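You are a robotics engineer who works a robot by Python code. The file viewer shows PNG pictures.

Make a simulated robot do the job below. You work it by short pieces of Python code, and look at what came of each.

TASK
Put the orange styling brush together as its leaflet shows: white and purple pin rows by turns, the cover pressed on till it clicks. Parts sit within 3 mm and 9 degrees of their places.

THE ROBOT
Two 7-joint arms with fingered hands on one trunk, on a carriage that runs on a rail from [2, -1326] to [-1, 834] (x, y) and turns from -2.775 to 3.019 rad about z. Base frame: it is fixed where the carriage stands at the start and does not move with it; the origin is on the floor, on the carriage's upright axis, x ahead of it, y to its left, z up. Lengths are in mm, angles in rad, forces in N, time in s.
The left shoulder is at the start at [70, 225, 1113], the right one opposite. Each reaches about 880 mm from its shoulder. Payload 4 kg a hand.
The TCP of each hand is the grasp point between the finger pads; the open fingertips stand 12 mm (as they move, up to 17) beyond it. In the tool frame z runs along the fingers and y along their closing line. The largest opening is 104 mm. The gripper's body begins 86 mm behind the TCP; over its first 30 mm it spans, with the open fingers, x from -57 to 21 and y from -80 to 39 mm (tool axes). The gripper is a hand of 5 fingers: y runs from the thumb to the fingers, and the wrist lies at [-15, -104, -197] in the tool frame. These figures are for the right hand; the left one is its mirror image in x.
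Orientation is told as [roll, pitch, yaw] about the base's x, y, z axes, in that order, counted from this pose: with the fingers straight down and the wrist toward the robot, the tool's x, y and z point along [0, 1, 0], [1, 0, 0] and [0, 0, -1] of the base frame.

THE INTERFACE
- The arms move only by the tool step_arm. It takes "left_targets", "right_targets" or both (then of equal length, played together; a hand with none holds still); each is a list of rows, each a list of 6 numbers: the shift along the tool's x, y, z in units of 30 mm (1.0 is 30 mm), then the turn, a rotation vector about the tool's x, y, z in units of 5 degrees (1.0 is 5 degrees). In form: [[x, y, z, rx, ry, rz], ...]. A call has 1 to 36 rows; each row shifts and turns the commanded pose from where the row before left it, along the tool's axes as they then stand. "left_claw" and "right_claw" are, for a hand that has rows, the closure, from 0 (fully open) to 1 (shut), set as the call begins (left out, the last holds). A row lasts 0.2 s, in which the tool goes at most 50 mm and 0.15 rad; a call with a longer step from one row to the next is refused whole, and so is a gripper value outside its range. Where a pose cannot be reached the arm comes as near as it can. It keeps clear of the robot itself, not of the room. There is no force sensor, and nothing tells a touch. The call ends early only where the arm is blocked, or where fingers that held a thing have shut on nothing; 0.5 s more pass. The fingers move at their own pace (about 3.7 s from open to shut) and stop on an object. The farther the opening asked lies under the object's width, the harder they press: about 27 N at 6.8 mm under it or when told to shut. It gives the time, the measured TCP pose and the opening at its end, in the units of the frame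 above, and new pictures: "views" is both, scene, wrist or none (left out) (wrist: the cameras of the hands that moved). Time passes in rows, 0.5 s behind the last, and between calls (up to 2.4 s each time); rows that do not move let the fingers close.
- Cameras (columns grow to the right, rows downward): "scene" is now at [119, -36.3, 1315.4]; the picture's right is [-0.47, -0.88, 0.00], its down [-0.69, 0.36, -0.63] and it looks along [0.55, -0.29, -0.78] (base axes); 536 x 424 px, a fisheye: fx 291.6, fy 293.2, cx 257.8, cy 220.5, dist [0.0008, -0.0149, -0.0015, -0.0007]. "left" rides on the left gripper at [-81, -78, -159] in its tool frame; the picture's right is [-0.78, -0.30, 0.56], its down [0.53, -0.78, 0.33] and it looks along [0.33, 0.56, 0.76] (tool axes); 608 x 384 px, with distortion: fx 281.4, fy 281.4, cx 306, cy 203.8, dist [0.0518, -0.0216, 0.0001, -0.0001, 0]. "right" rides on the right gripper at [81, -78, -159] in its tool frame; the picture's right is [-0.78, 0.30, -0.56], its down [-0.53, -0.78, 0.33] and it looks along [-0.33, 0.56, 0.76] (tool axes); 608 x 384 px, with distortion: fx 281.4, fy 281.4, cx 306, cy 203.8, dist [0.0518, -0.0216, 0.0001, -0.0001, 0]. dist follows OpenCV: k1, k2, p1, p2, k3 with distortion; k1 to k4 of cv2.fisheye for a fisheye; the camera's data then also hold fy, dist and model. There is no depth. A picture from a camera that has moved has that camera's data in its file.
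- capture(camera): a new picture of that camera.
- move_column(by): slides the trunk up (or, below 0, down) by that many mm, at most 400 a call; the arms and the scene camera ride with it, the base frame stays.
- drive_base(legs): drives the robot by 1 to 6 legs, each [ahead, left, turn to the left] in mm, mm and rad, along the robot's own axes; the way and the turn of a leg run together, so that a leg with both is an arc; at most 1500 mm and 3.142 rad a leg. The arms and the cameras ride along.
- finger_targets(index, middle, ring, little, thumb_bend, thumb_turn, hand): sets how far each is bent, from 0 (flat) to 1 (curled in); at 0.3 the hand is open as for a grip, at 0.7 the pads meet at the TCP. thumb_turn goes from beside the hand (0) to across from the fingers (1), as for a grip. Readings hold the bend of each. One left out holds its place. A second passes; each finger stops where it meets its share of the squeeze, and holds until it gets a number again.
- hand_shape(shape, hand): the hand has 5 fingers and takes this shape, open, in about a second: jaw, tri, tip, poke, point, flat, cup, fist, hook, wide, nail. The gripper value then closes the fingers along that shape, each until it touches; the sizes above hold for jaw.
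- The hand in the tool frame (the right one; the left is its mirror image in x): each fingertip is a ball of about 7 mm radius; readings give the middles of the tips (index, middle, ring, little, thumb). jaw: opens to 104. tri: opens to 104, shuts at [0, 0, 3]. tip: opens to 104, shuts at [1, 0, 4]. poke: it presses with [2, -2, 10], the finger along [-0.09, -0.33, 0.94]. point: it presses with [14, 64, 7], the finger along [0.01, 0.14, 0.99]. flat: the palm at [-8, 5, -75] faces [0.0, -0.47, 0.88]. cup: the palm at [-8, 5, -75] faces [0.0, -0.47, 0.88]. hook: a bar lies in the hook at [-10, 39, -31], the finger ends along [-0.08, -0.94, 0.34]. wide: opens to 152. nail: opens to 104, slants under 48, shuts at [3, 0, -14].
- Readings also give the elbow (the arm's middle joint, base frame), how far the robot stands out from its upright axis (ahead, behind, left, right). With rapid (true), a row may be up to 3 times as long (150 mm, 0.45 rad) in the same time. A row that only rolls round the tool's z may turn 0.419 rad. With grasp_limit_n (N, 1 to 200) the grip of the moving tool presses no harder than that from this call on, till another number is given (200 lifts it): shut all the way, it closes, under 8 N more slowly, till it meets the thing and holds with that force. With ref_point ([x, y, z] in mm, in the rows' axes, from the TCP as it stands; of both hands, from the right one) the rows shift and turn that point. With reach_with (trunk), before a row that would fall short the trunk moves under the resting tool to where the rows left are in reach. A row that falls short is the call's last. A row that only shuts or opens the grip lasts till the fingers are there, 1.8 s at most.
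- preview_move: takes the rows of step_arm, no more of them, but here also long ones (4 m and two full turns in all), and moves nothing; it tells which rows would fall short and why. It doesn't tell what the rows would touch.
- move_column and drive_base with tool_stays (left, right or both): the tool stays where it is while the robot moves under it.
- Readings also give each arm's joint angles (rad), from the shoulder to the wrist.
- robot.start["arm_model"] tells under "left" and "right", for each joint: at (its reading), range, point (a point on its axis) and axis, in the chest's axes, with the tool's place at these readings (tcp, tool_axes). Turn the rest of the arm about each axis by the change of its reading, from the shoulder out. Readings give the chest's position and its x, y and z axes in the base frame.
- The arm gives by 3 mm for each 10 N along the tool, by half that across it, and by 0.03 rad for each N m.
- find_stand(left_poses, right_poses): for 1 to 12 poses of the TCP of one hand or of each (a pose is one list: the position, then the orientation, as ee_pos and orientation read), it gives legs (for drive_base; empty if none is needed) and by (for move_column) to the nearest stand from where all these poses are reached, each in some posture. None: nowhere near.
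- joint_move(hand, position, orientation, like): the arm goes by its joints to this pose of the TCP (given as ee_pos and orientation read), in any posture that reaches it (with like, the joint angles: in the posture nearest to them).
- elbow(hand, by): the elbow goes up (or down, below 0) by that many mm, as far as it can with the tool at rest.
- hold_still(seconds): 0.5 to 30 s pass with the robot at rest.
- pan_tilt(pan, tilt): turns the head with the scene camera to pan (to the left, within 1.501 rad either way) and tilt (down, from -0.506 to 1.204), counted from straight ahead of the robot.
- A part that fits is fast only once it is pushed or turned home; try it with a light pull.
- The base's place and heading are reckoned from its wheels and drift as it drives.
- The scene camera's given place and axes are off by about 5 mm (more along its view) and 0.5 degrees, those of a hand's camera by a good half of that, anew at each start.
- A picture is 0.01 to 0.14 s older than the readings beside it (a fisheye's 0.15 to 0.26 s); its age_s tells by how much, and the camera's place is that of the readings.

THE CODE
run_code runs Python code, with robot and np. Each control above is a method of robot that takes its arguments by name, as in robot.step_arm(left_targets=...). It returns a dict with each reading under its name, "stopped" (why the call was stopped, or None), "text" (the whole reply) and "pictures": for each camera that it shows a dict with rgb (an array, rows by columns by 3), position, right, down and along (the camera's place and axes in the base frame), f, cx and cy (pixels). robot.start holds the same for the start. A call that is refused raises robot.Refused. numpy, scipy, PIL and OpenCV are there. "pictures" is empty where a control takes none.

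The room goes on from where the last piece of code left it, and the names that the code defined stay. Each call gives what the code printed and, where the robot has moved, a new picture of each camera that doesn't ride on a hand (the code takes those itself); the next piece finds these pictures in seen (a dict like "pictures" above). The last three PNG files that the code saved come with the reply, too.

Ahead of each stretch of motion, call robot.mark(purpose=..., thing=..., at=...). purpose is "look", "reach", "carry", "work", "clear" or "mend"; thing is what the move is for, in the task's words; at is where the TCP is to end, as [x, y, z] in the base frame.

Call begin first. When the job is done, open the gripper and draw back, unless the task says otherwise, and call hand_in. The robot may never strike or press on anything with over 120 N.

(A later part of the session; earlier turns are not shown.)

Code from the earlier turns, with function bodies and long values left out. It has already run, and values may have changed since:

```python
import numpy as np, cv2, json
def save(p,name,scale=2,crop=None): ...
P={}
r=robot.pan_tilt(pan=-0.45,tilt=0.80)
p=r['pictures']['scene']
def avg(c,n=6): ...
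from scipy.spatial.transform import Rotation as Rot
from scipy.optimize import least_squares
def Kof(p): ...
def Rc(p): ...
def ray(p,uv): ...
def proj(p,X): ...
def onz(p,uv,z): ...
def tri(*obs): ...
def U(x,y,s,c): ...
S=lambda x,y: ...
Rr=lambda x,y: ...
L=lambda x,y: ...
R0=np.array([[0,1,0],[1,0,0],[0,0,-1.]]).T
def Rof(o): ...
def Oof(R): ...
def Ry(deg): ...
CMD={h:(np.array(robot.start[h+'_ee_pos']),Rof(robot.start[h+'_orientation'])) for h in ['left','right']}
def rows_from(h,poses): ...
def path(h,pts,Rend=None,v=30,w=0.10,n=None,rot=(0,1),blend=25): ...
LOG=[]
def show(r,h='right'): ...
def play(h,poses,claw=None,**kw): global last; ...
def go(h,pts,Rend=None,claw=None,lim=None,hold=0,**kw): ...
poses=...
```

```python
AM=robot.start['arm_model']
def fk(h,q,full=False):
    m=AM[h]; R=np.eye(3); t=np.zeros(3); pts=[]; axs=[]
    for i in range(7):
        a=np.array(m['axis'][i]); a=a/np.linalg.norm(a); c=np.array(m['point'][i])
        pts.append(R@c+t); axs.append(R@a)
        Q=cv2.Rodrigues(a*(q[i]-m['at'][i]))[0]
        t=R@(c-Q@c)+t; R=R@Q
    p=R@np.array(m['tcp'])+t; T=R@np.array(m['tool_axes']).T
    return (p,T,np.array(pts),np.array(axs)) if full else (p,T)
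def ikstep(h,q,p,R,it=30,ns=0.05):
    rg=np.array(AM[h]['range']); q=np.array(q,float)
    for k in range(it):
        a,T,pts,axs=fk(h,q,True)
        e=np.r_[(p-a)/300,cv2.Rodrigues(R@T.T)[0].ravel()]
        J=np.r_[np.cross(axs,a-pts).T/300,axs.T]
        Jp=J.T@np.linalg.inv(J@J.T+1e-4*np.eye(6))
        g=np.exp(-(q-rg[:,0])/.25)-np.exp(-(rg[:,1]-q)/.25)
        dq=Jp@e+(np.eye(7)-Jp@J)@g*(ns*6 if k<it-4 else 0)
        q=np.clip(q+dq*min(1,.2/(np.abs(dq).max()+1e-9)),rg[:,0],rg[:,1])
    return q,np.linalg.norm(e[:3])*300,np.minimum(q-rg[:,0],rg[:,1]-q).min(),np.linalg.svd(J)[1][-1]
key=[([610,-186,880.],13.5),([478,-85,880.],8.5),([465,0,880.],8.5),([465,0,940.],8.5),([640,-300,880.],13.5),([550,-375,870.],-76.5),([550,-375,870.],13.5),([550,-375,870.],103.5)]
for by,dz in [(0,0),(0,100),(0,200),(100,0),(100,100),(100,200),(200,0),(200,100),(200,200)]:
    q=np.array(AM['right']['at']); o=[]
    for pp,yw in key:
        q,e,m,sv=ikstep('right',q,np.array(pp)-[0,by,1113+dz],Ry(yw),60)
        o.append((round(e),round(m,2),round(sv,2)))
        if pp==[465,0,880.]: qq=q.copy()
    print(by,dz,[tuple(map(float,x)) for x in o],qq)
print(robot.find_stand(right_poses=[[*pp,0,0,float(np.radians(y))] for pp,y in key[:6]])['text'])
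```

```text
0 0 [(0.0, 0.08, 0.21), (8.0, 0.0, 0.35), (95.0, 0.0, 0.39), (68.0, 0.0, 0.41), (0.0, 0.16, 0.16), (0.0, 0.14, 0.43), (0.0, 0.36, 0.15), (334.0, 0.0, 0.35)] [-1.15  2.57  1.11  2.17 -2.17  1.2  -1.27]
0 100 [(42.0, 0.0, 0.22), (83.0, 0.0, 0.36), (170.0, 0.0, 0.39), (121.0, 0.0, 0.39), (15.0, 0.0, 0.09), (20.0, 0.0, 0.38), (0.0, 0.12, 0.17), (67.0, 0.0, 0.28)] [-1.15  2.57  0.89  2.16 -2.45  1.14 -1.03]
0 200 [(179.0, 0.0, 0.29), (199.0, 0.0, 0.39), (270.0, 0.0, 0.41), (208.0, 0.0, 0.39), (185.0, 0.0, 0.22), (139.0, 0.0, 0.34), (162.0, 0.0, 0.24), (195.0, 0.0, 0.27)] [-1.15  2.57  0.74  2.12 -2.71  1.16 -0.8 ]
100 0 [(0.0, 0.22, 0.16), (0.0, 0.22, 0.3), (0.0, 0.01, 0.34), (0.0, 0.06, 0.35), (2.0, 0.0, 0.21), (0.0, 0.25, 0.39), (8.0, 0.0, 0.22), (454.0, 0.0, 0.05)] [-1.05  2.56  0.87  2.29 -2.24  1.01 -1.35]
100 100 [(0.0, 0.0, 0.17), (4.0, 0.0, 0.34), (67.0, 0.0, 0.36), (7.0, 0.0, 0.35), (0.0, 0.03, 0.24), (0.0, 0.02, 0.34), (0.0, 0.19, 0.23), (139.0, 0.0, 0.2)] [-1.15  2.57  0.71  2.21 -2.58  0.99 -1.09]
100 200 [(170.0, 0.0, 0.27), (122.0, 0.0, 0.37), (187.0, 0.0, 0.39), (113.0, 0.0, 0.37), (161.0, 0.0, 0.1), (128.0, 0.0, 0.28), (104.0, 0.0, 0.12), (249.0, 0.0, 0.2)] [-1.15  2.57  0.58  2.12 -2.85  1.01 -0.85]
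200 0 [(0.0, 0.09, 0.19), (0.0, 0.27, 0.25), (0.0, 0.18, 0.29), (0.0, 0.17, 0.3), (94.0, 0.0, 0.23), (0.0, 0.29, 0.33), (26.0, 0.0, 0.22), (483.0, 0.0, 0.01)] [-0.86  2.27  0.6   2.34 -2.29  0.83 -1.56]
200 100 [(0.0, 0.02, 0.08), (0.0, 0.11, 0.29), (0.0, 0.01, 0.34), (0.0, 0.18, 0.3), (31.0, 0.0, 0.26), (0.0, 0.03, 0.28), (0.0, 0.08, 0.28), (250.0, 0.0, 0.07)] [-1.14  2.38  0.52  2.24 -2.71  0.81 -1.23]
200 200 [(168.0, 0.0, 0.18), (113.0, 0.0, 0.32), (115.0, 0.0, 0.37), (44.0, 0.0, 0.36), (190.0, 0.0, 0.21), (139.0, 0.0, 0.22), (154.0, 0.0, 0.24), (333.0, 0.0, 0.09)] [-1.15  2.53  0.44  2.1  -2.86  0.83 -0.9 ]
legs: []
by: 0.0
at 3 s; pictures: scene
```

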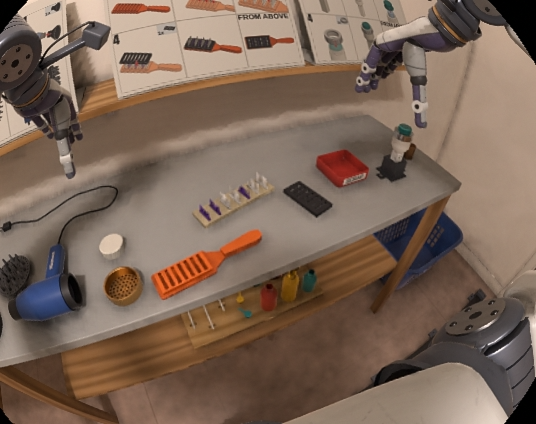

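```python
def chain(q,by,dz,keys):
    o=[];qs=[];prev=None
    for pp,yw in keys:
        pp=np.array(pp)
        if prev is not None:
            for f in [.25,.5,.75]:
                q,_,_,_=ikstep('right',q,prev[0]*(1-f)+pp*f-[0,by,1113+dz],Ry(prev[1]*(1-f)+yw*f),10)
        q,e,m,sv=ikstep('right',q,pp-[0,by,1113+dz],Ry(yw),40); prev=(pp,yw)
        o.append((round(e),float(round(m,2)),float(round(sv,2)))); qs.append(q.copy())
    return o,qs
for by,dz in [(0,-100),(0,-200),(100,-100),(100,-200)]:
    o,qs=chain(np.array(AM['right']['at']),by,dz,[([381,-365+by,1178+dz],0)]+key[:6])
    print(by,dz,o,qs[1],qs[3])
rng=np.random.default_rng(0); rg=np.array(AM['right']['range'])
for by,dz in [(0,0),(0,150),(100,100)]:
    sols=[]
    for k in range(40):
        q,e,m,sv=ikstep('right',rng.uniform(rg[:,0],rg[:,1]),np.array(key[0][0])-[0,by,1113+dz],Ry(13.5),100)
        if e<1 and m>.05 and all(np.abs(q-s).max()>.4 for s in sols): sols.append(q)
    print('stand',by,dz)
    for q in sols:
        o,qs=chain(q,by,dz,key[:6]); print('  ',q,'elbow',fk('right',q,True)[2][3]+[0,by,1113+dz],o)
```

```text
0 -100 [(0, 0.43, 0.31), (0, 0.14, 0.28), (0, 0.04, 0.37), (62, 0.0, 0.41), (55, 0.0, 0.43), (0, 0.26, 0.26), (0, 0.19, 0.45)] [-0.9   2.43  0.85  1.78 -1.62  0.76 -2.28] [-1.05  2.57  1.27  2.14 -1.88  1.25 -1.47]
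0 -200 [(0, 0.43, 0.31), (0, 0.15, 0.34), (0, 0.07, 0.42), (54, 0.0, 0.44), (57, 0.0, 0.46), (0, 0.17, 0.33), (0, 0.16, 0.45)] [-0.82  2.42  1.01  1.68 -1.42  0.97 -2.47] [-0.86  2.57  1.36  2.02 -1.6   1.29 -1.67]
100 -100 [(0, 0.43, 0.31), (0, 0.31, 0.26), (0, 0.24, 0.32), (0, 0.09, 0.36), (0, 0.11, 0.39), (3, 0.0, 0.28), (0, 0.32, 0.41)] [-0.8   2.26  0.69  1.74 -1.46  0.7  -2.61] [-0.86  2.48  1.03  2.27 -1.87  1.07 -1.61]
100 -200 [(0, 0.43, 0.31), (0, 0.26, 0.34), (0, 0.32, 0.4), (0, 0.12, 0.42), (0, 0.11, 0.45), (4, 0.0, 0.32), (0, 0.29, 0.41)] [-0.75  2.24  0.9   1.63 -1.34  0.96 -2.74] [-0.7   2.45  1.17  2.15 -1.55  1.17 -1.85]
stand 0 0
   [-1.04  2.49  0.72  1.79  1.22 -0.58  1.13] elbow [ 317.61 -421.85 1239.36] [(0, 0.08, 0.21), (8, 0.0, 0.35), (95, 0.0, 0.39), (68, 0.0, 0.41), (0, 0.16, 0.16), (0, 0.15, 0.43)]
   [ 1.45  0.86 -1.51  1.79 -2.11  1.08 -2.33] elbow [ 305.1  -469.83 1084.5 ] [(0, 0.71, 0.36), (0, 0.29, 0.42), (0, 0.38, 0.44), (0, 0.38, 0.44), (0, 0.36, 0.29), (0, 0.35, 0.49)]
   [ 1.02  0.75 -0.93  1.79  0.85 -1.35  0.61] elbow [ 297.18 -445.15  986.71] [(0, 0.72, 0.44), (0, 0.29, 0.45), (0, 0.38, 0.46), (0, 0.38, 0.45), (0, 0.9, 0.31), (0, 0.32, 0.5)]
   [ 1.52  0.86 -1.61  1.79  1.05 -1.03  0.85] elbow [ 306.38 -469.93 1100.42] [(0, 0.72, 0.37), (0, 0.29, 0.44), (0, 0.38, 0.45), (0, 0.38, 0.45), (0, 0.9, 0.31), (0, 0.32, 0.5)]
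   [-1.04  2.49  0.72  1.79 -1.92  0.58 -2.01] elbow [ 317.69 -421.16 1240.27] [(0, 0.08, 0.21), (8, 0.0, 0.35), (95, 0.0, 0.39), (68, 0.0, 0.41), (0, 0.16, 0.16), (0, 0.14, 0.43)]
stand 0 150
   [ 1.29  0.78 -1.73  1.64 -2.37  0.78 -2.15] elbow [ 313.67 -451.04 1188.5 ] [(0, 0.49, 0.3), (0, 0.18, 0.42), (0, 0.27, 0.44), (0, 0.4, 0.44), (0, 0.5, 0.2), (0, 0.51, 0.47)]
   [ 1.21  0.79 -1.63  1.64  0.76 -0.82  0.94] elbow [ 307.34 -452.31 1173.45] [(0, 0.87, 0.32), (0, 0.46, 0.45), (0, 0.54, 0.49), (0, 0.45, 0.48), (0, 0.98, 0.24), (0, 0.4, 0.49)]
   [ 0.53  0.5  -0.57  1.64  0.5  -1.22  0.33] elbow [ 238.4  -377.9  1009.45] [(0, 0.84, 0.44), (0, 0.46, 0.49), (0, 0.48, 0.52), (0, 0.45, 0.5), (0, 1.06, 0.25), (0, 0.39, 0.49)]
stand 100 100
   [ 0.69  0.86 -0.73  1.67  0.85 -1.09  0.34] elbow [ 229.78 -373.48 1043.44] [(0, 0.84, 0.38), (0, 0.31, 0.43), (0, 0.32, 0.46), (0, 0.25, 0.44), (0, 1.14, 0.25), (0, 0.47, 0.48)]
   [ 0.98  0.98 -1.16  1.67  0.95 -0.92  0.51] elbow [ 243.31 -397.77 1105.37] [(0, 0.84, 0.33), (0, 0.31, 0.41), (0, 0.32, 0.45), (0, 0.25, 0.44), (0, 1.09, 0.24), (0, 0.48, 0.47)]
   [ 0.45  0.24  0.06  1.67 -2.75  1.5   2.9 ] elbow [ 230.64 -207.8   924.27] [(0, 0.1, 0.54), (37, 0.0, 0.49), (82, 0.0, 0.47), (66, 0.0, 0.48), (0, 0.24, 0.43), (265, 0.0, 0.45)]
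   [ 0.45  0.44 -0.13  1.67  0.55 -1.41 -0.05] elbow [ 223.3  -267.25  944.13] [(0, 0.71, 0.46), (0, 0.31, 0.42), (0, 0.32, 0.46), (0, 0.25, 0.45), (0, 1.14, 0.25), (0, 0.46, 0.48)]
   [ 1.27  1.02 -1.57  1.67  1.01 -0.77  0.63] elbow [ 257.37 -403.56 1155.39] [(0, 0.84, 0.29), (0, 0.31, 0.4), (0, 0.32, 0.44), (0, 0.25, 0.43), (0, 1.06, 0.24), (0, 0.48, 0.47)]
   [ 1.43  1.01 -1.78  1.67 -2.11  0.7  -2.44] elbow [ 265.57 -402.04 1180.95] [(0, 0.56, 0.26), (0, 0.29, 0.38), (0, 0.27, 0.42), (0, 0.25, 0.41), (0, 0.0, 0.2), (0, 0.55, 0.46)]
at 3 s; pictures: none, as the robot has not moved
```

```python
q0=np.array(AM['right']['at'])
for seed in [[1.45,0.86,-1.51,1.79,-2.11,1.08,-2.33],[1.3,0.8,-1.3,1.79,0.95,-1.2,0.7]]:
  for tgt in [[490,-170,1000.],[530,-180,1010.]]:
    q1,e,m,sv=ikstep('right',seed,np.array(tgt)-[0,0,1113],Ry(13.5),60)
    print(q1,e,m,sv)
    for t in np.linspace(0,1,6):
        a,T,pts,_=fk('right',q0+(q1-q0)*t,True); print('   ',a+[0,0,1113],T[:,2],'elbow',pts[3]+[0,0,1113],'wrist',pts[5]+[0,0,1113])
```

```text
[ 1.82  1.   -1.56  2.21 -1.88  1.31 -2.11] 2.2914314707516465e-13 0.30518793230747354 0.4382115154648082
    [ 381.7 -364.6 1177.4] [-0.  0. -1.] elbow [   9.8 -521.6 1269.3] wrist [ 277.3 -379.7 1374.7]
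    [ 397.85 -388.04 1123.05] [ 0.01  0.17 -0.98] elbow [  20.8  -552.11 1194.26] wrist [ 290.29 -427.42 1315.23]
    [ 428.24 -360.23 1070.71] [-0.01  0.28 -0.96] elbow [  66.26 -564.86 1135.46] wrist [ 325.25 -422.17 1259.42]
    [ 459.57 -297.33 1034.69] [-0.05  0.29 -0.96] elbow [ 133.78 -559.55 1107.49] wrist [ 365.16 -370.54 1223.86]
    [ 479.87 -225.06 1013.64] [-0.06  0.19 -0.98] elbow [ 205.72 -537.39 1117.09] wrist [ 390.07 -291.17 1207.61]
    [ 490. -170. 1000.] [-0.  0. -1.] elbow [ 263.92 -500.75 1161.81] wrist [ 391.97 -208.95 1197.3 ]
[ 1.82  0.97 -1.56  2.06 -1.85  1.28 -2.23] 1.2710574864626038e-13 0.4518529500172228 0.43834815176461417
    [ 381.7 -364.6 1177.4] [-0.  0. -1.] elbow [   9.8 -521.6 1269.3] wrist [ 277.3 -379.7 1374.7]
    [ 403.23 -393.66 1127.93] [ 0.02  0.19 -0.98] elbow [  22.3  -552.73 1192.65] wrist [ 293.18 -435.75 1318.12]
    [ 440.46 -370.98 1076.98] [ 0.    0.3  -0.95] elbow [  70.14 -565.03 1133.05] wrist [ 334.25 -437.27 1262.39]
    [ 480.4  -310.26 1040.96] [-0.04  0.31 -0.95] elbow [ 140.23 -558.22 1105.6 ] wrist [ 383.69 -388.5  1226.93]
    [ 510.21 -237.16 1020.62] [-0.06  0.21 -0.98] elbow [ 214.05 -533.64 1116.95] wrist [ 419.72 -307.15 1212.89]
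    [ 530. -180. 1010.] [-0.  0. -1.] elbow [ 272.75 -493.89 1164.11] wrist [ 431.96 -218.96 1207.3 ]
[ 1.71  1.   -1.44  2.21  1.24 -1.37  1.01] 4.475855276957538e-13 0.3049388915450142 0.4517745600076188
    [ 381.7 -364.6 1177.4] [-0.  0. -1.] elbow [   9.8 -521.6 1269.3] wrist [ 277.3 -379.7 1374.7]
    [ 416.54 -250.38 1256.04] [ 0.11  0.97 -0.23] elbow [  22.4  -552.05 1195.44] wrist [ 290.95 -425.4  1316.45]
    [ 474.92 -283.58 1354.5 ] [0.37 0.5  0.78] elbow [  67.2  -564.83 1136.13] wrist [ 324.96 -420.98 1261.3 ]
    [ 570.9  -317.69 1290.54] [ 0.89 -0.23  0.39] elbow [ 133.54 -559.54 1104.66] wrist [ 364.02 -371.82 1224.83]
    [ 591.76 -238.84 1129.42] [ 0.77 -0.14 -0.62] elbow [ 206.06 -537.22 1107.75] wrist [ 389.42 -293.81 1207.39]
    [ 490. -170. 1000.] [ 0.  0. -1.] elbow [ 268.44 -500.06 1144.35] wrist [ 391.82 -208.89 1197.21]
[ 1.7   0.96 -1.42  2.06  1.26 -1.34  0.9 ] 3.9202388461870107e-13 0.4515960489139865 0.4564882420755156
    [ 381.7 -364.6 1177.4] [-0.  0. -1.] elbow [   9.8 -521.6 1269.3] wrist [ 277.3 -379.7 1374.7]
    [ 421.85 -259.1  1262.62] [ 0.12  0.97 -0.23] elbow [  24.07 -552.67 1193.92] wrist [ 293.78 -433.42 1319.77]
    [ 486.24 -305.38 1363.48] [0.36 0.49 0.79] elbow [  71.14 -565.   1133.61] wrist [ 333.61 -436.03 1265.06]
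    [ 590.87 -349.33 1297.4 ] [ 0.86 -0.29  0.41] elbow [ 139.92 -558.19 1102.01] wrist [ 381.98 -390.32 1228.6 ]
    [ 624.01 -267.24 1135.52] [ 0.77 -0.19 -0.61] elbow [ 214.49 -533.38 1105.83] wrist [ 418.69 -310.64 1213.01]
    [ 530. -180. 1010.] [ 0.  0. -1.] elbow [ 278.05 -492.95 1143.69] wrist [ 431.82 -218.88 1207.21]
at 3 s; pictures: none, as the robot has not moved
```

```python
robot.mark(purpose="reach", thing="first white pin row", at=[610,-186,878])
r=robot.hand_shape(shape='tip',hand='right'); print(r['right_fingertips'],r['right_bend'],r['right_finger_gap'])
r=robot.joint_move(hand='right',position=[500,-170,985],orientation=[0,0,float(np.radians(12))],like=[1.82,1.0,-1.56,2.2,-1.88,1.3,-2.12])
CMD['right']=(np.array([500,-170,985.]),Ry(12)); show(r); print(r['right_joint angles'],r['chest position'])
V=[]
def snap(h='right',n=10,tag=''):
    rs=[robot.capture(camera=h) for i in range(n)]
    p=dict(rs[-1]['pictures'][h]); A=np.stack([q['pictures'][h]['rgb'].astype(np.float32) for q in rs]).mean(0)
    p['fl']=A; p['rgb']=A.round().astype(np.uint8); p['tag']=tag; p['hand']=h
    p['rd']={k:v for k,v in rs[-1].items() if k!='pictures'}; p['cmd']=CMD[h]
    V.append(p); return p
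p=snap(tag='way in 1'); print(p['rd']); print(p['position'],p['right'],p['along'])
save(p,'a.png',2.5)
```

```text
[[1.1, 58.7, 2.6], [-8.8, -4.3, -41.5], [-24.8, -7.9, -50.4], [-36.3, -9.6, -55.7], [0.2, -59.1, 2.2]] [0.31, 0.9, 0.92, 0.92, 0.3, 0.97] 103.3
right t 7.0 stop None pos [500.3, -169.2, 984.0] ori [-0.23  0.06 12.09] err [ 0.3  0.8 -1. ] gap 104.0 tips [0.0, 57.9, 2.2] [0.5, -60.4, 2.0]
[1.752, 0.984, -1.543, 2.19, -1.937, 1.318, -2.091] [-1.1, 0.0, 1113.5]
{'stopped': None, 'text': 'taken', 'taken': ''}
[ 407.1 -106.  1144.4] [ 0.45 -0.69  0.56] [ 0.61 -0.21 -0.76]
at 7 s; pictures: scene, a.png
```

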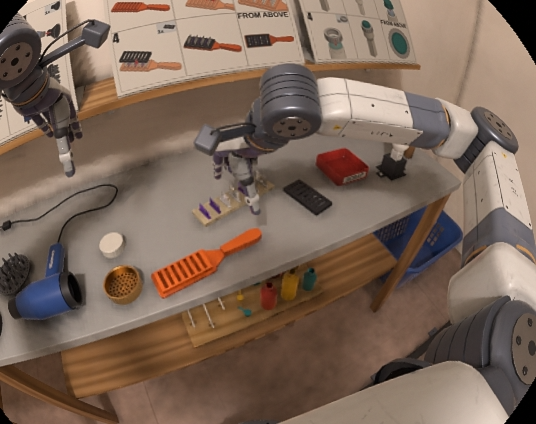

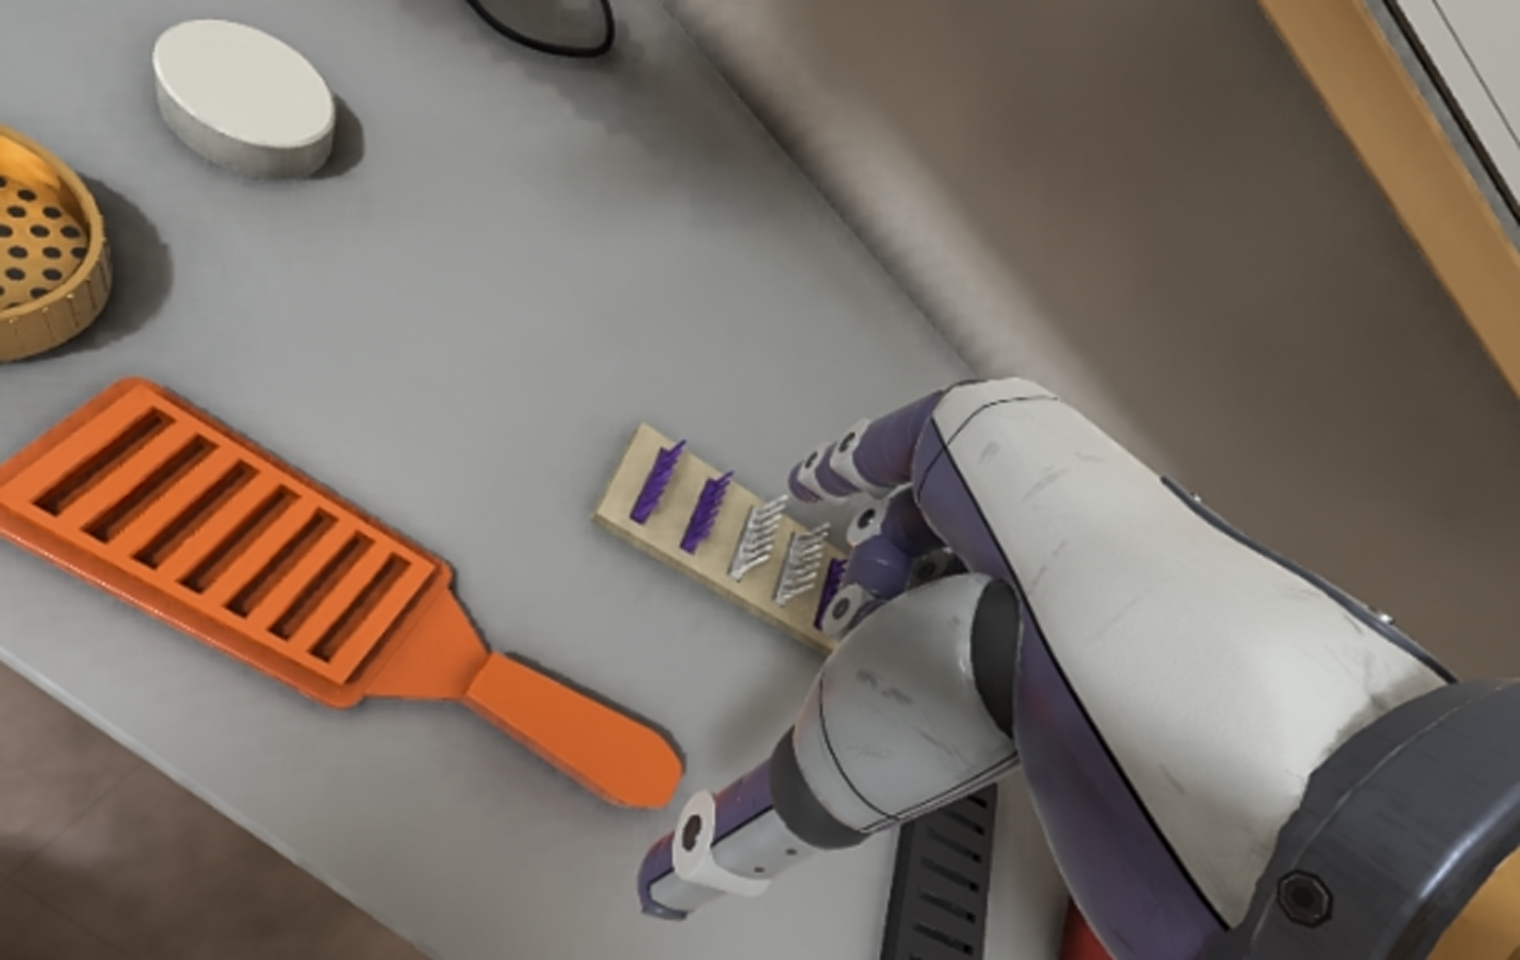

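```python
V[-1]['rd']={k:v for k,v in r.items() if k!='pictures'}
P['right']['rd']={k:v for k,v in robot.start.items() if k!='pictures'}
def snap(h='right',n=10,tag=''):
    rs=[robot.capture(camera=h) for i in range(n)]
    p=dict(rs[-1]['pictures'][h]); A=np.stack([q['pictures'][h]['rgb'].astype(np.float32) for q in rs]).mean(0)
    p['fl']=A; p['rgb']=A.round().astype(np.uint8); p['tag']=tag; p['hand']=h
    p['rd']={k:v for k,v in last.items() if k!='pictures'}; p['cmd']=CMD.get(h)
    V.append(p); return p
r=go('right',[[608,-187,920]],Ry(13.5),claw=0.42,v=22)
p=snap(tag='over W1'); save(p,'a.png',2.5); save(p,'b.png',7,crop=(170,170,380,350))
print(r['right_joint angles'],r['chest position'],r['right_bend'])
```

```text
right t 9.0 stop None pos [608.2, -186.6, 919.1] ori [-0.06  0.11 13.64] err [ 0.2  0.4 -0.9] gap 59.5 tips [-0.8, 37.0, 3.7] [-0.1, -38.1, 2.7]
[1.595, 0.871, -1.592, 1.806, -2.007, 1.086, -2.332] [-1.1, -0.1, 1113.5] [0.46, 0.93, 0.95, 0.96, 0.47, 1.0]
at 9 s; pictures: scene, a.png, b.png
```

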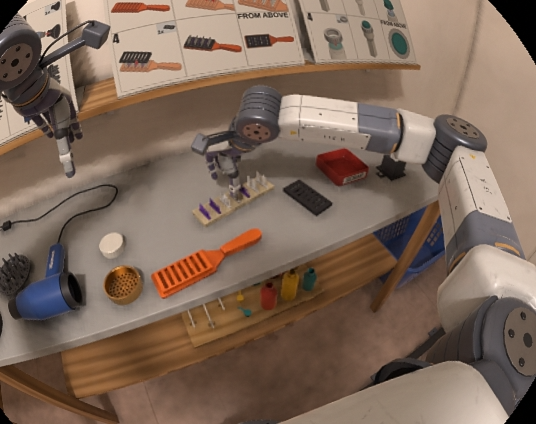

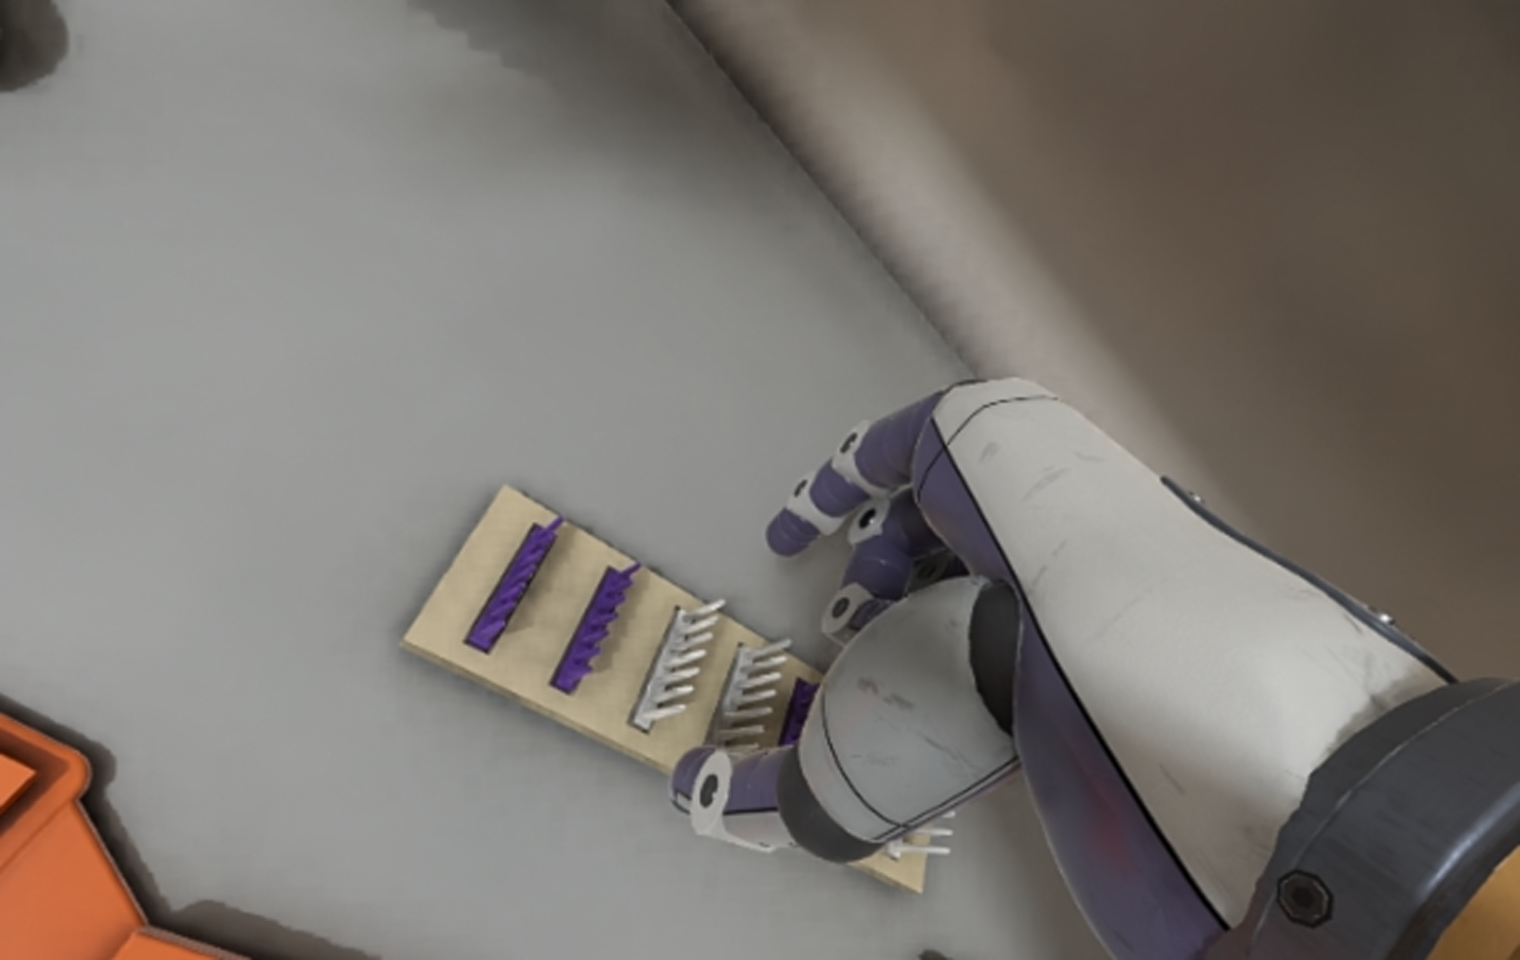

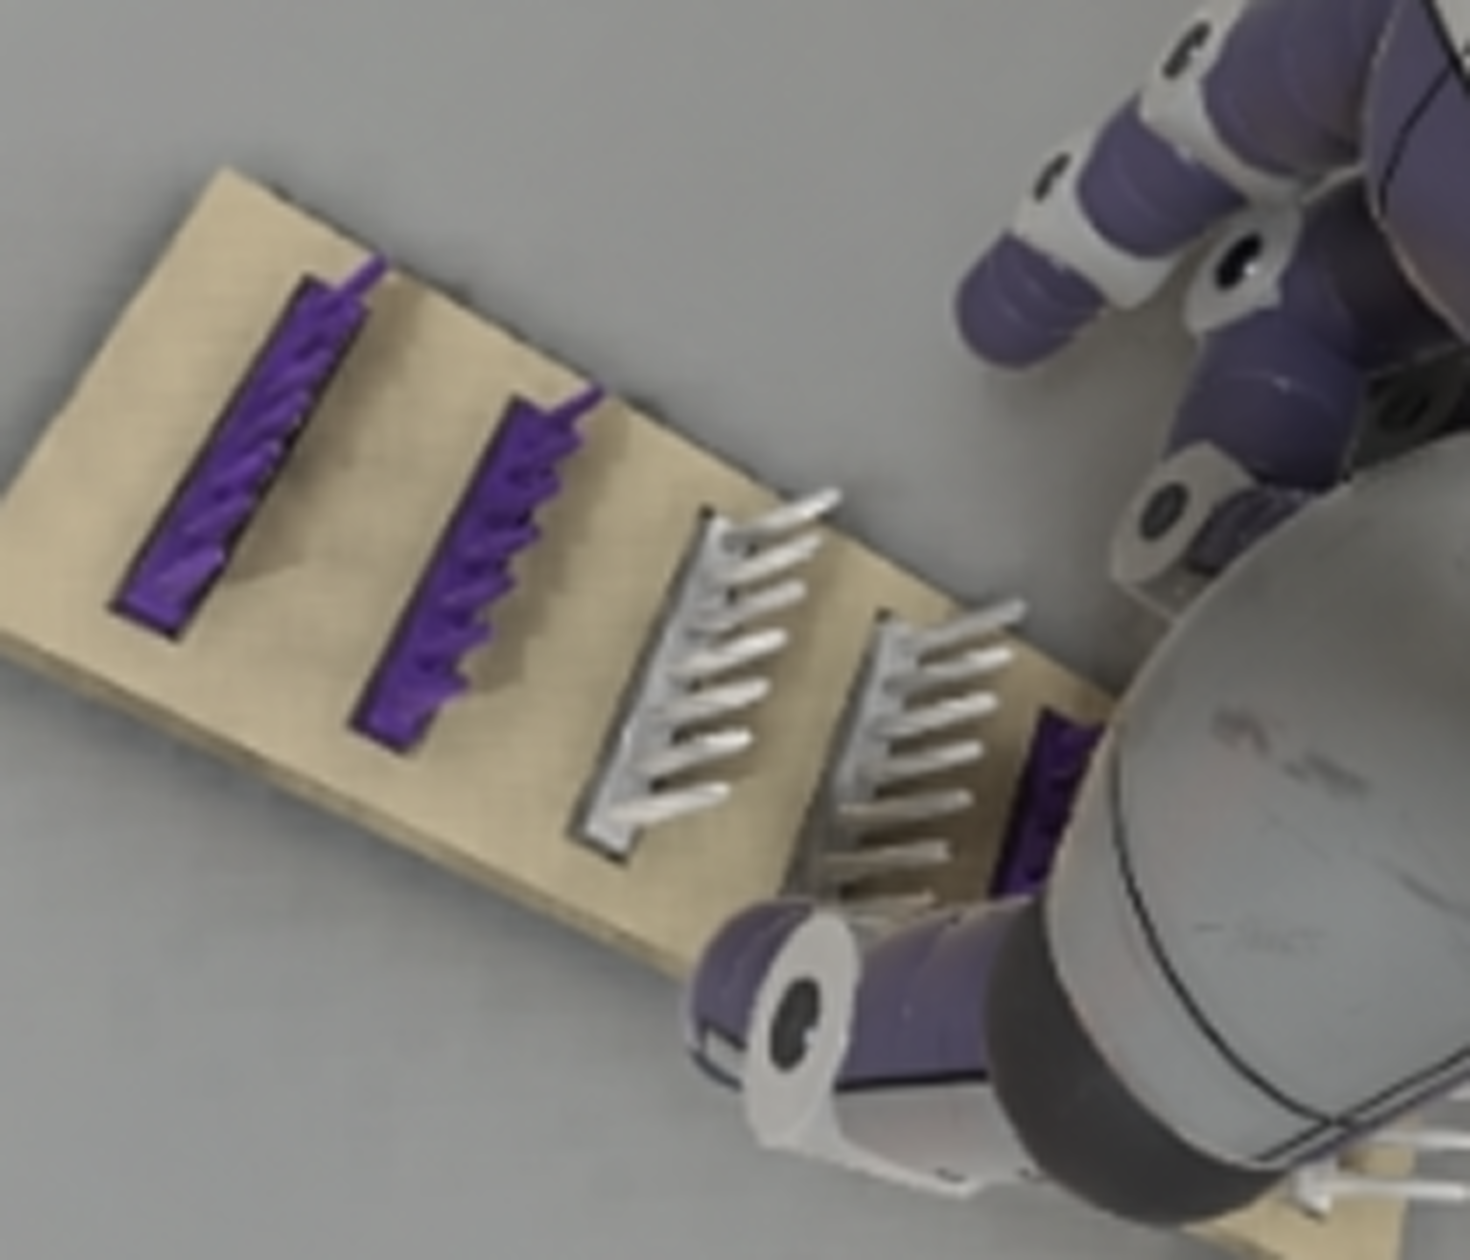

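```python
save(V[0],'a.png',11,crop=(230,160,350,270))
save(V[0],'b.png',7,crop=(0,140,210,300))
save(V[1],'c.png',12,crop=(210,215,330,305))
for p in V:
    rd=p['rd']; Rt=Rof(rd['right_orientation']); t=np.array(rd['right_ee_pos'])
    print(Rt.T@(p['position']-t), Rt.T@Rc(p)[:,0]*1000,Rt.T@Rc(p)[:,2]*1000)
    print(proj(p,np.array(rd['right_fingertips'])[[0,4]]@Rt.T+t))
print(U(1012,308,7,(170,170)),U(775,995,7,(170,170)))
```

```text
[  80.68  -78.06 -160.65] [-776.01  295.95 -556.97] [-333.16  557.49  760.4 ]
[[321.09 194.04]
 [264.8  352.55]]
[  80.05  -77.28 -160.03] [-775.23  297.98 -556.98] [-332.61  557.05  760.96]
[[313.24 215.97]
 [278.3  313.77]]
(314.1428571428571, 213.57142857142856) (280.2857142857143, 311.7142857142857)
at 9 s; pictures: a.png, b.png, c.png
```

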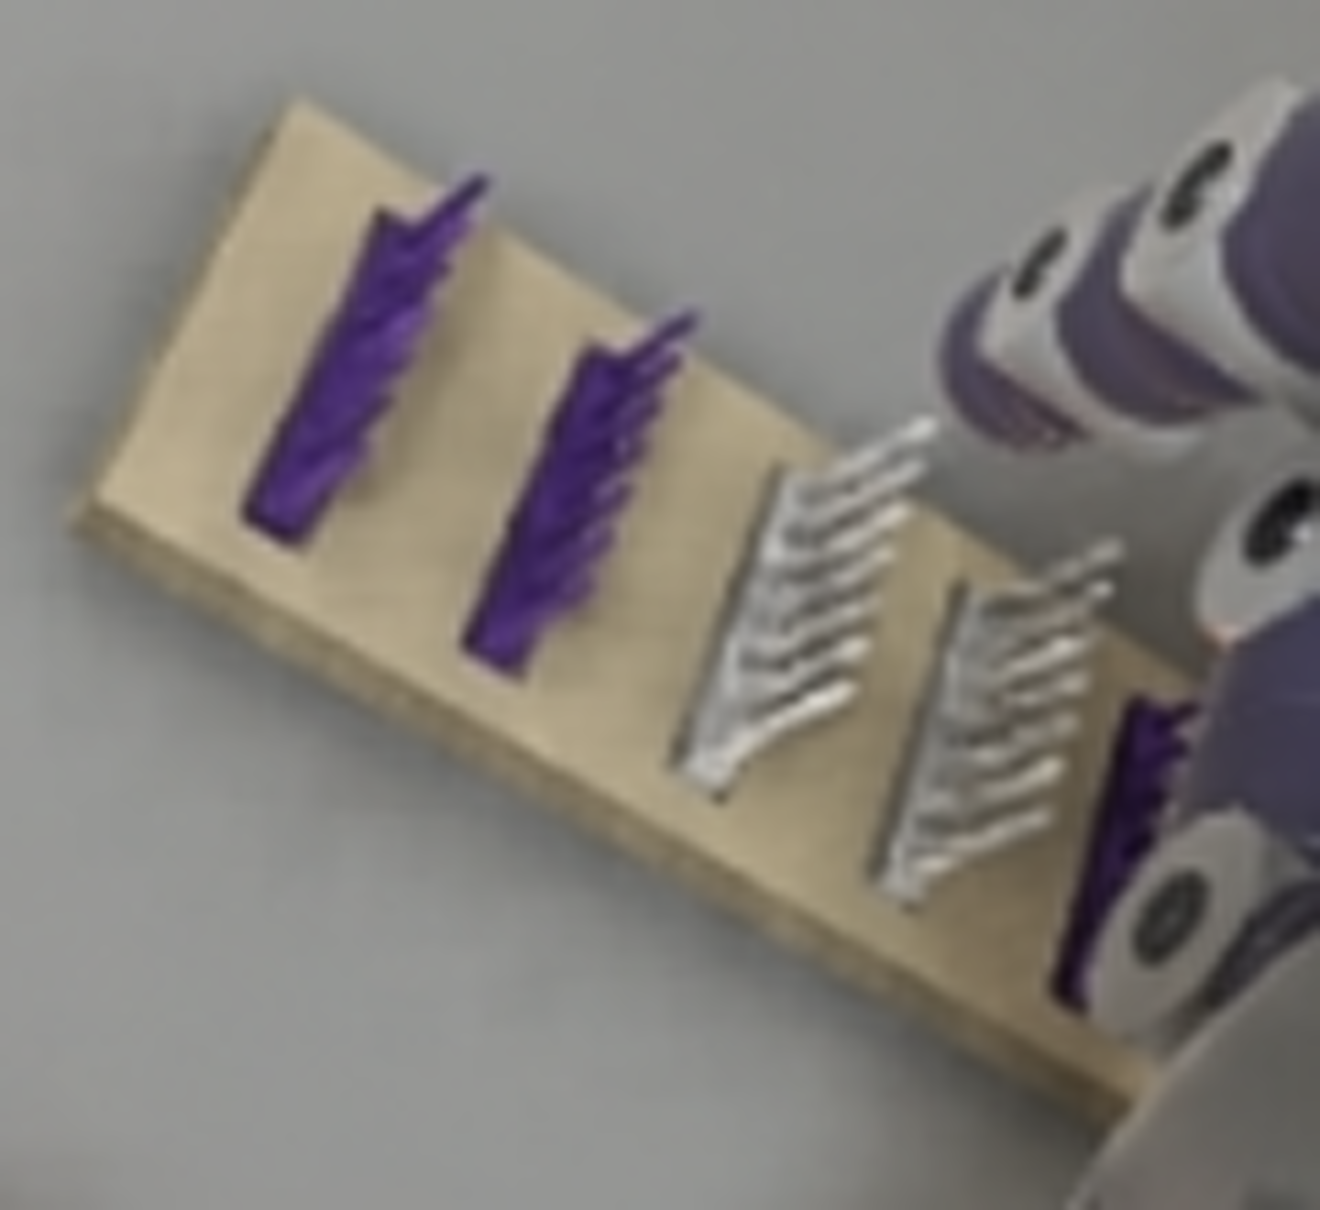

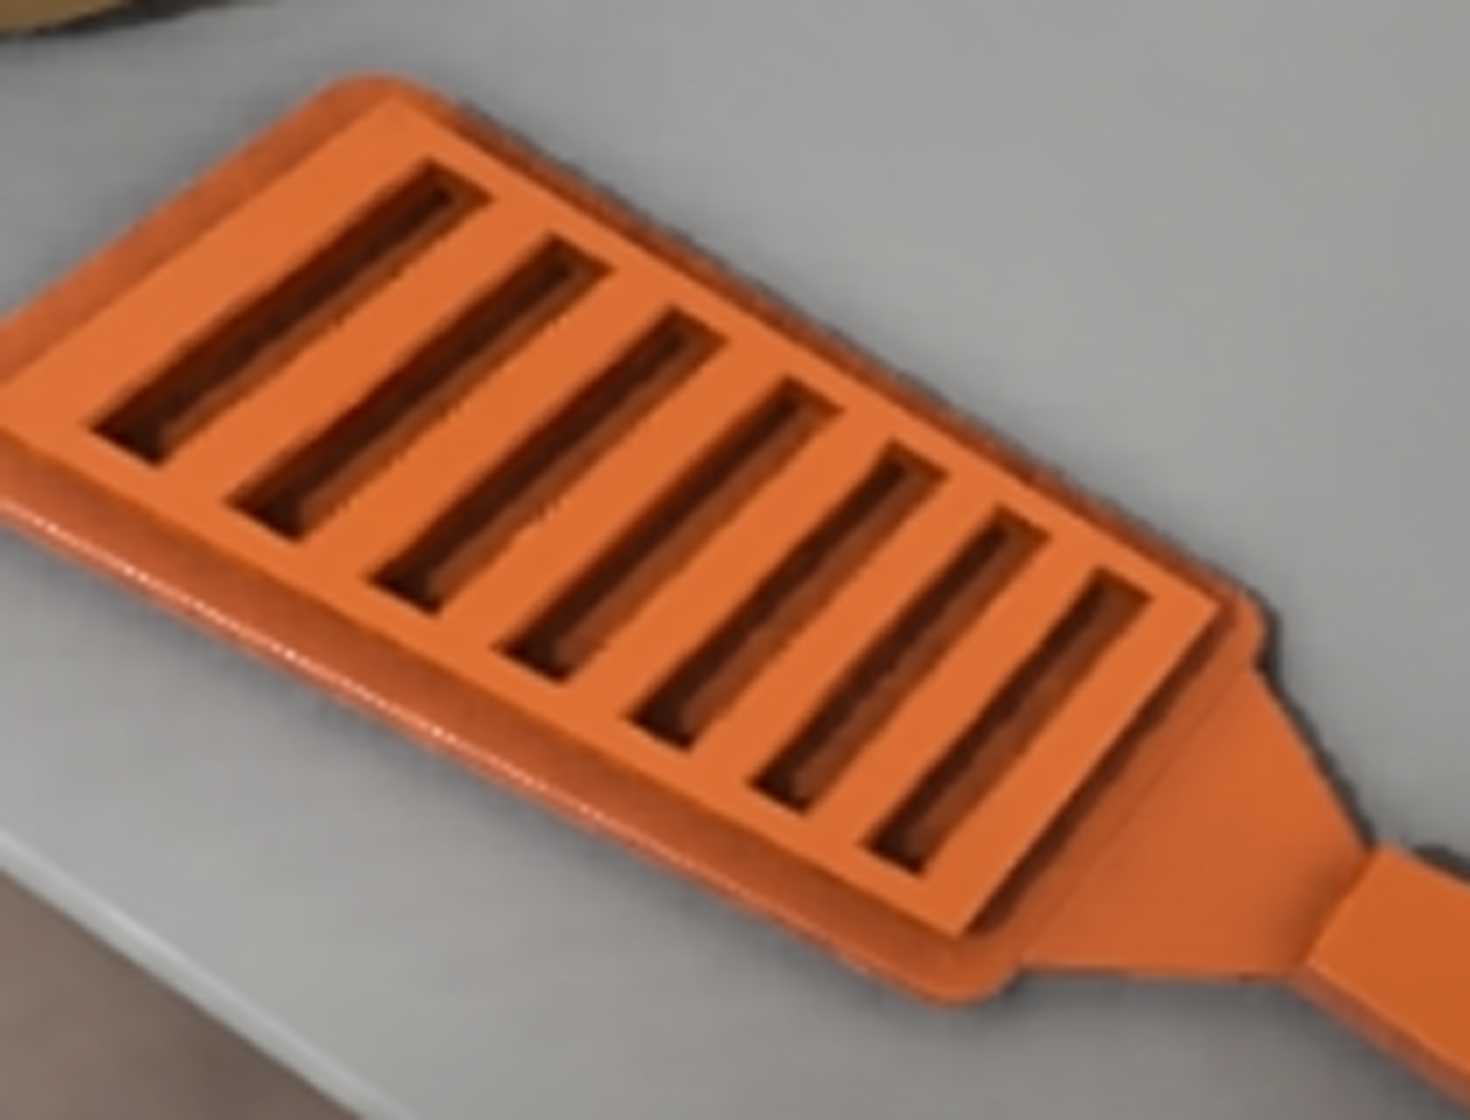

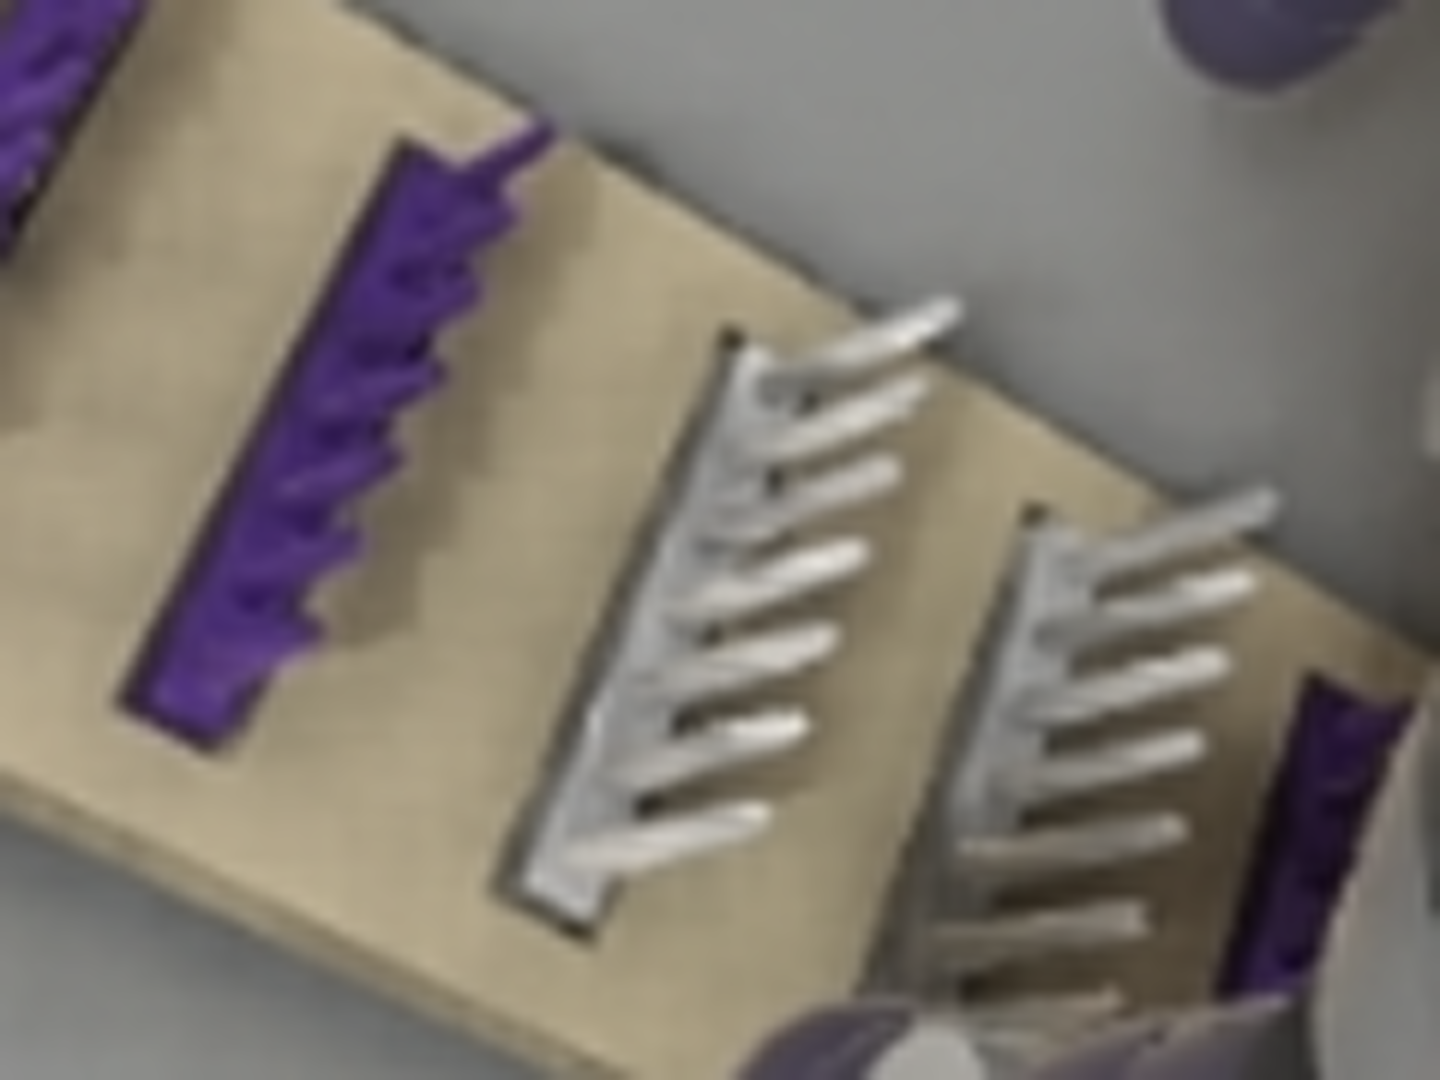

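```python
from scipy.ndimage import map_coordinates, gaussian_filter
def orth(M):
    u,s,v=np.linalg.svd(M); return u@v
CT={'right':(np.array([80.8,-77.6,-159.3]),orth(np.array([[-.7757,.2960,-.5572],[-.5355,-.7758,.3337],[-.3336,.5572,.7604]]).T))}
def toolpose(p):
    t,R=CT['right']; Rt=Rc(p)@R.T; return p['position']-Rt@t,Rt
def corr(p,d):
    q=dict(p); R=Rc(p); q['position']=p['position']+R@d[:3]; R2=R@cv2.Rodrigues(np.radians(np.array(d[3:],float)))[0]
    q['right'],q['down'],q['along']=R2.T; return q
def Rz(deg):
    a=np.radians(deg); return np.array([[np.cos(a),-np.sin(a),0],[np.sin(a),np.cos(a),0],[0,0,1]])
# plate model m=[x,y,z,yaw,pitch,slotL,slotW,plateW,plateL]; feature f=(i,a,b): slot i (1..7, 0=plate), a along the slot, b across, in -1..1
def mpt(m,F):
    F=np.atleast_2d(np.array(F,float)); i,a,b=F.T
    u=np.where(i>0,a*m[5]/2,a*m[7]/2); v=np.where(i>0,(4-i)*m[4]+b*m[6]/2,b*m[8]/2)
    return np.c_[u,v,0*u]@Rz(m[3]).T+m[:3]
views=[P['right'],V[0],V[1],P['left'],P['s2']]; camof=[0,0,0,1,2]
obs=[]
def add(v,m,s,c,l):
    for f,xy in l: obs.append((v,m,f,U(*xy,s,c)))
add(0,0,5,(0,70),[((0,1,1),(610,124)),((0,-1,1),(541,247)),((0,-1,-1),(1160,497)),((0,1,-1),(1189,381))])
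add(0,1,5,(0,70),[((0,1,-1),(268,318)),((0,-1,-1),(152,450)),((7,1,-1),(227,307)),((7,-1,1),(94,412))])
add(1,0,11,(230,160),[((0,1,1),(298,92)),((0,-1,1),(92,494)),((1,1,1),(380,205)),((1,-1,1),(238,518)),((1,-1,-1),(298,552)),((2,1,1),(587,340)),((2,-1,1),(459,650)),((2,-1,-1),(520,684)),((3,1,1),(778,462)),((3,-1,1),(668,770))])
add(1,1,7,(0,140),[((0,1,1),(393,93)),((0,1,-1),(1220,606)),((0,-1,-1),(960,938)),((1,1,1),(430,156)),((1,1,-1),(495,196)),((1,-1,1),(86,430)),((1,-1,-1),(156,468)),((4,1,1),(787,374)),((4,1,-1),(845,410)),((4,-1,1),(497,652)),((4,-1,-1),(563,686)),((7,1,1),(1100,565)),((7,1,-1),(1153,597)),((7,-1,1),(861,847)),((7,-1,-1),(920,878))])
add(2,0,7,(170,170),[((0,1,1),(226,164)),((1,1,1),(306,274)),((1,1,-1),(371,313)),((1,-1,1),(108,606)),((1,-1,-1),(177,641))])
add(2,0,12,(210,215),[((2,1,1),(405,137)),((2,-1,1),(112,702)),((2,-1,-1),(218,757)),((3,1,1),(728,327)),((3,-1,1),(488,893)),((3,-1,-1),(588,944)),((4,1,1),(1030,503)),((5,1,1),(1313,672))])
add(2,0,2.5,(0,0),[((0,-1,1),(403,641)),((0,-1,-1),(922,891))])
add(2,1,2.5,(0,0),[((0,1,-1),(35,773))])
add(3,0,6,(460,90),[((0,1,1),(352,580)),((0,-1,1),(638,750)),((1,1,1),(440,546)),((1,-1,1),(668,679)),((2,1,1),(558,445)),((2,-1,1),(797,572))])
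add(3,1,6,(460,90),[((0,1,-1),(750,1137)),((0,1,1),(205,1460)),((0,-1,1),(443,1742)),((1,1,1),(255,1457)),((1,-1,-1),(496,1682)),((7,1,1),(692,1200))])
add(4,0,6,(130,150),[((0,1,1),(375,375)),((0,-1,1),(453,452)),((0,-1,-1),(869,222))])
add(4,1,6,(130,150),[((0,1,-1),(432,607)),((0,-1,-1),(497,708)),((0,1,1),(145,752)),((0,-1,1),(203,860))])
M0=np.array([[618,-213,861,13.5,28,42,7,56,204],[471,-41,861,8.5,14.5,42,7,50,107.]])
tipobs=[(V[1],[-0.3,37.2,3.5],(314.3,213.6)),(V[1],[0,-38,2.7],(280.3,311.7)),(V[0],[0.4,58.3,2.4],U(1025,362,11,(230,160)))]
def unpack(x): return x[:18].reshape(2,9),x[18:36].reshape(3,6),x[36:].reshape(-1,6)
def priors(Mm,D,E):
    res=[(D[:2]/[3,3,4,.35,.35,.35]).ravel(),D[2]/[5,5,8,.5,.5,.5],(E/[.4,.4,.4,.08,.08,.08]).ravel()]
    for p,tp,uv in tipobs:
        t,Rt=toolpose(p); res.append((proj(corr(p,D[0]),t+Rt@tp)-uv)/.8)
    return res
def f1(x):
    Mm,D,E=unpack(x); cs=[corr(p,D[c]+e) for p,c,e in zip(views,camof,E)]
    return np.concatenate([(proj(cs[v],mpt(Mm[m],f)[0])-uv)/.4 for v,m,f,uv in obs]+priors(Mm,D,E))
s=least_squares(f1,np.r_[M0.ravel(),np.zeros(18+30)],loss='soft_l1'); X=s.x
Mm,D,E=unpack(X); print(Mm,D,E,np.sqrt(np.mean(s.fun**2)),s.fun[-6:],sep='\n')
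cs=[corr(p,D[c]+e) for p,c,e in zip(views,camof,E)]
def inrack(Xw,i): return Rz(Mm[0][3]).T@(Xw-mpt(Mm[0],(i,0,0))[0])
for nm,i,o in [('W far',3,[(cs[1],U(926,428,11,(230,160))),(cs[2],U(945,312,12,(210,215))),(cs[3],U(738,260,6,(460,90)))]),
  ('W near',3,[(cs[1],U(845,694,11,(230,160))),(cs[2],U(755,815,12,(210,215)))]),
  ('P far',2,[(cs[1],U(692,319,11,(230,160))),(cs[2],U(545,132,12,(210,215))),(cs[3],U(603,400,6,(460,90)))]),
  ('P near',2,[(cs[2],U(310,632,12,(210,215))),(cs[3],U(813,503,6,(460,90)))])]:
    Xw,e=tri(*o); print(nm,inrack(Xw,i),e)
```

```text
[[ 617.8  -213.58  861.03   14.39   27.99   43.37    7.8    56.13  203.77]
 [ 468.16  -42.87  864.28    8.57   14.01   42.67    7.06   49.54  105.8 ]]
[[-0.2  -0.02 -0.32 -0.26 -0.07 -0.12]
 [ 0.79  0.07 -3.16 -0.2   0.12 -0.04]
 [ 0.77  0.63  7.12 -0.08 -0.14  0.07]]
[[-0.01  0.02 -0.04 -0.02 -0.01  0.03]
 [ 0.08 -0.09  0.02  0.03  0.03 -0.05]
 [-0.08  0.04  0.02 -0.02 -0.02  0.01]
 [ 0.01  0.   -0.02 -0.01  0.01 -0.  ]
 [ 0.    0.    0.01 -0.   -0.    0.  ]]
0.6536641692584795
[ 0.43  0.43  0.13  0.07 -0.7  -0.45]
W far [19.61 -1.69 24.35] [[0.2, 0.0], [0.4, 0.0], [-0.3, 0.5]]
W near [-17.47  -0.79  26.22] [[-0.1, -0.1], [0.2, 0.1]]
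P far [18.16 -0.04 19.  ] [[-0.2, -0.1], [-0.1, 0.1], [0.1, -0.3]]
P near [-17.6   -0.45  17.79] [[-0.2, 0.1], [-0.0, -0.1]]
at 9 s; pictures: none, as the robot has not moved
```

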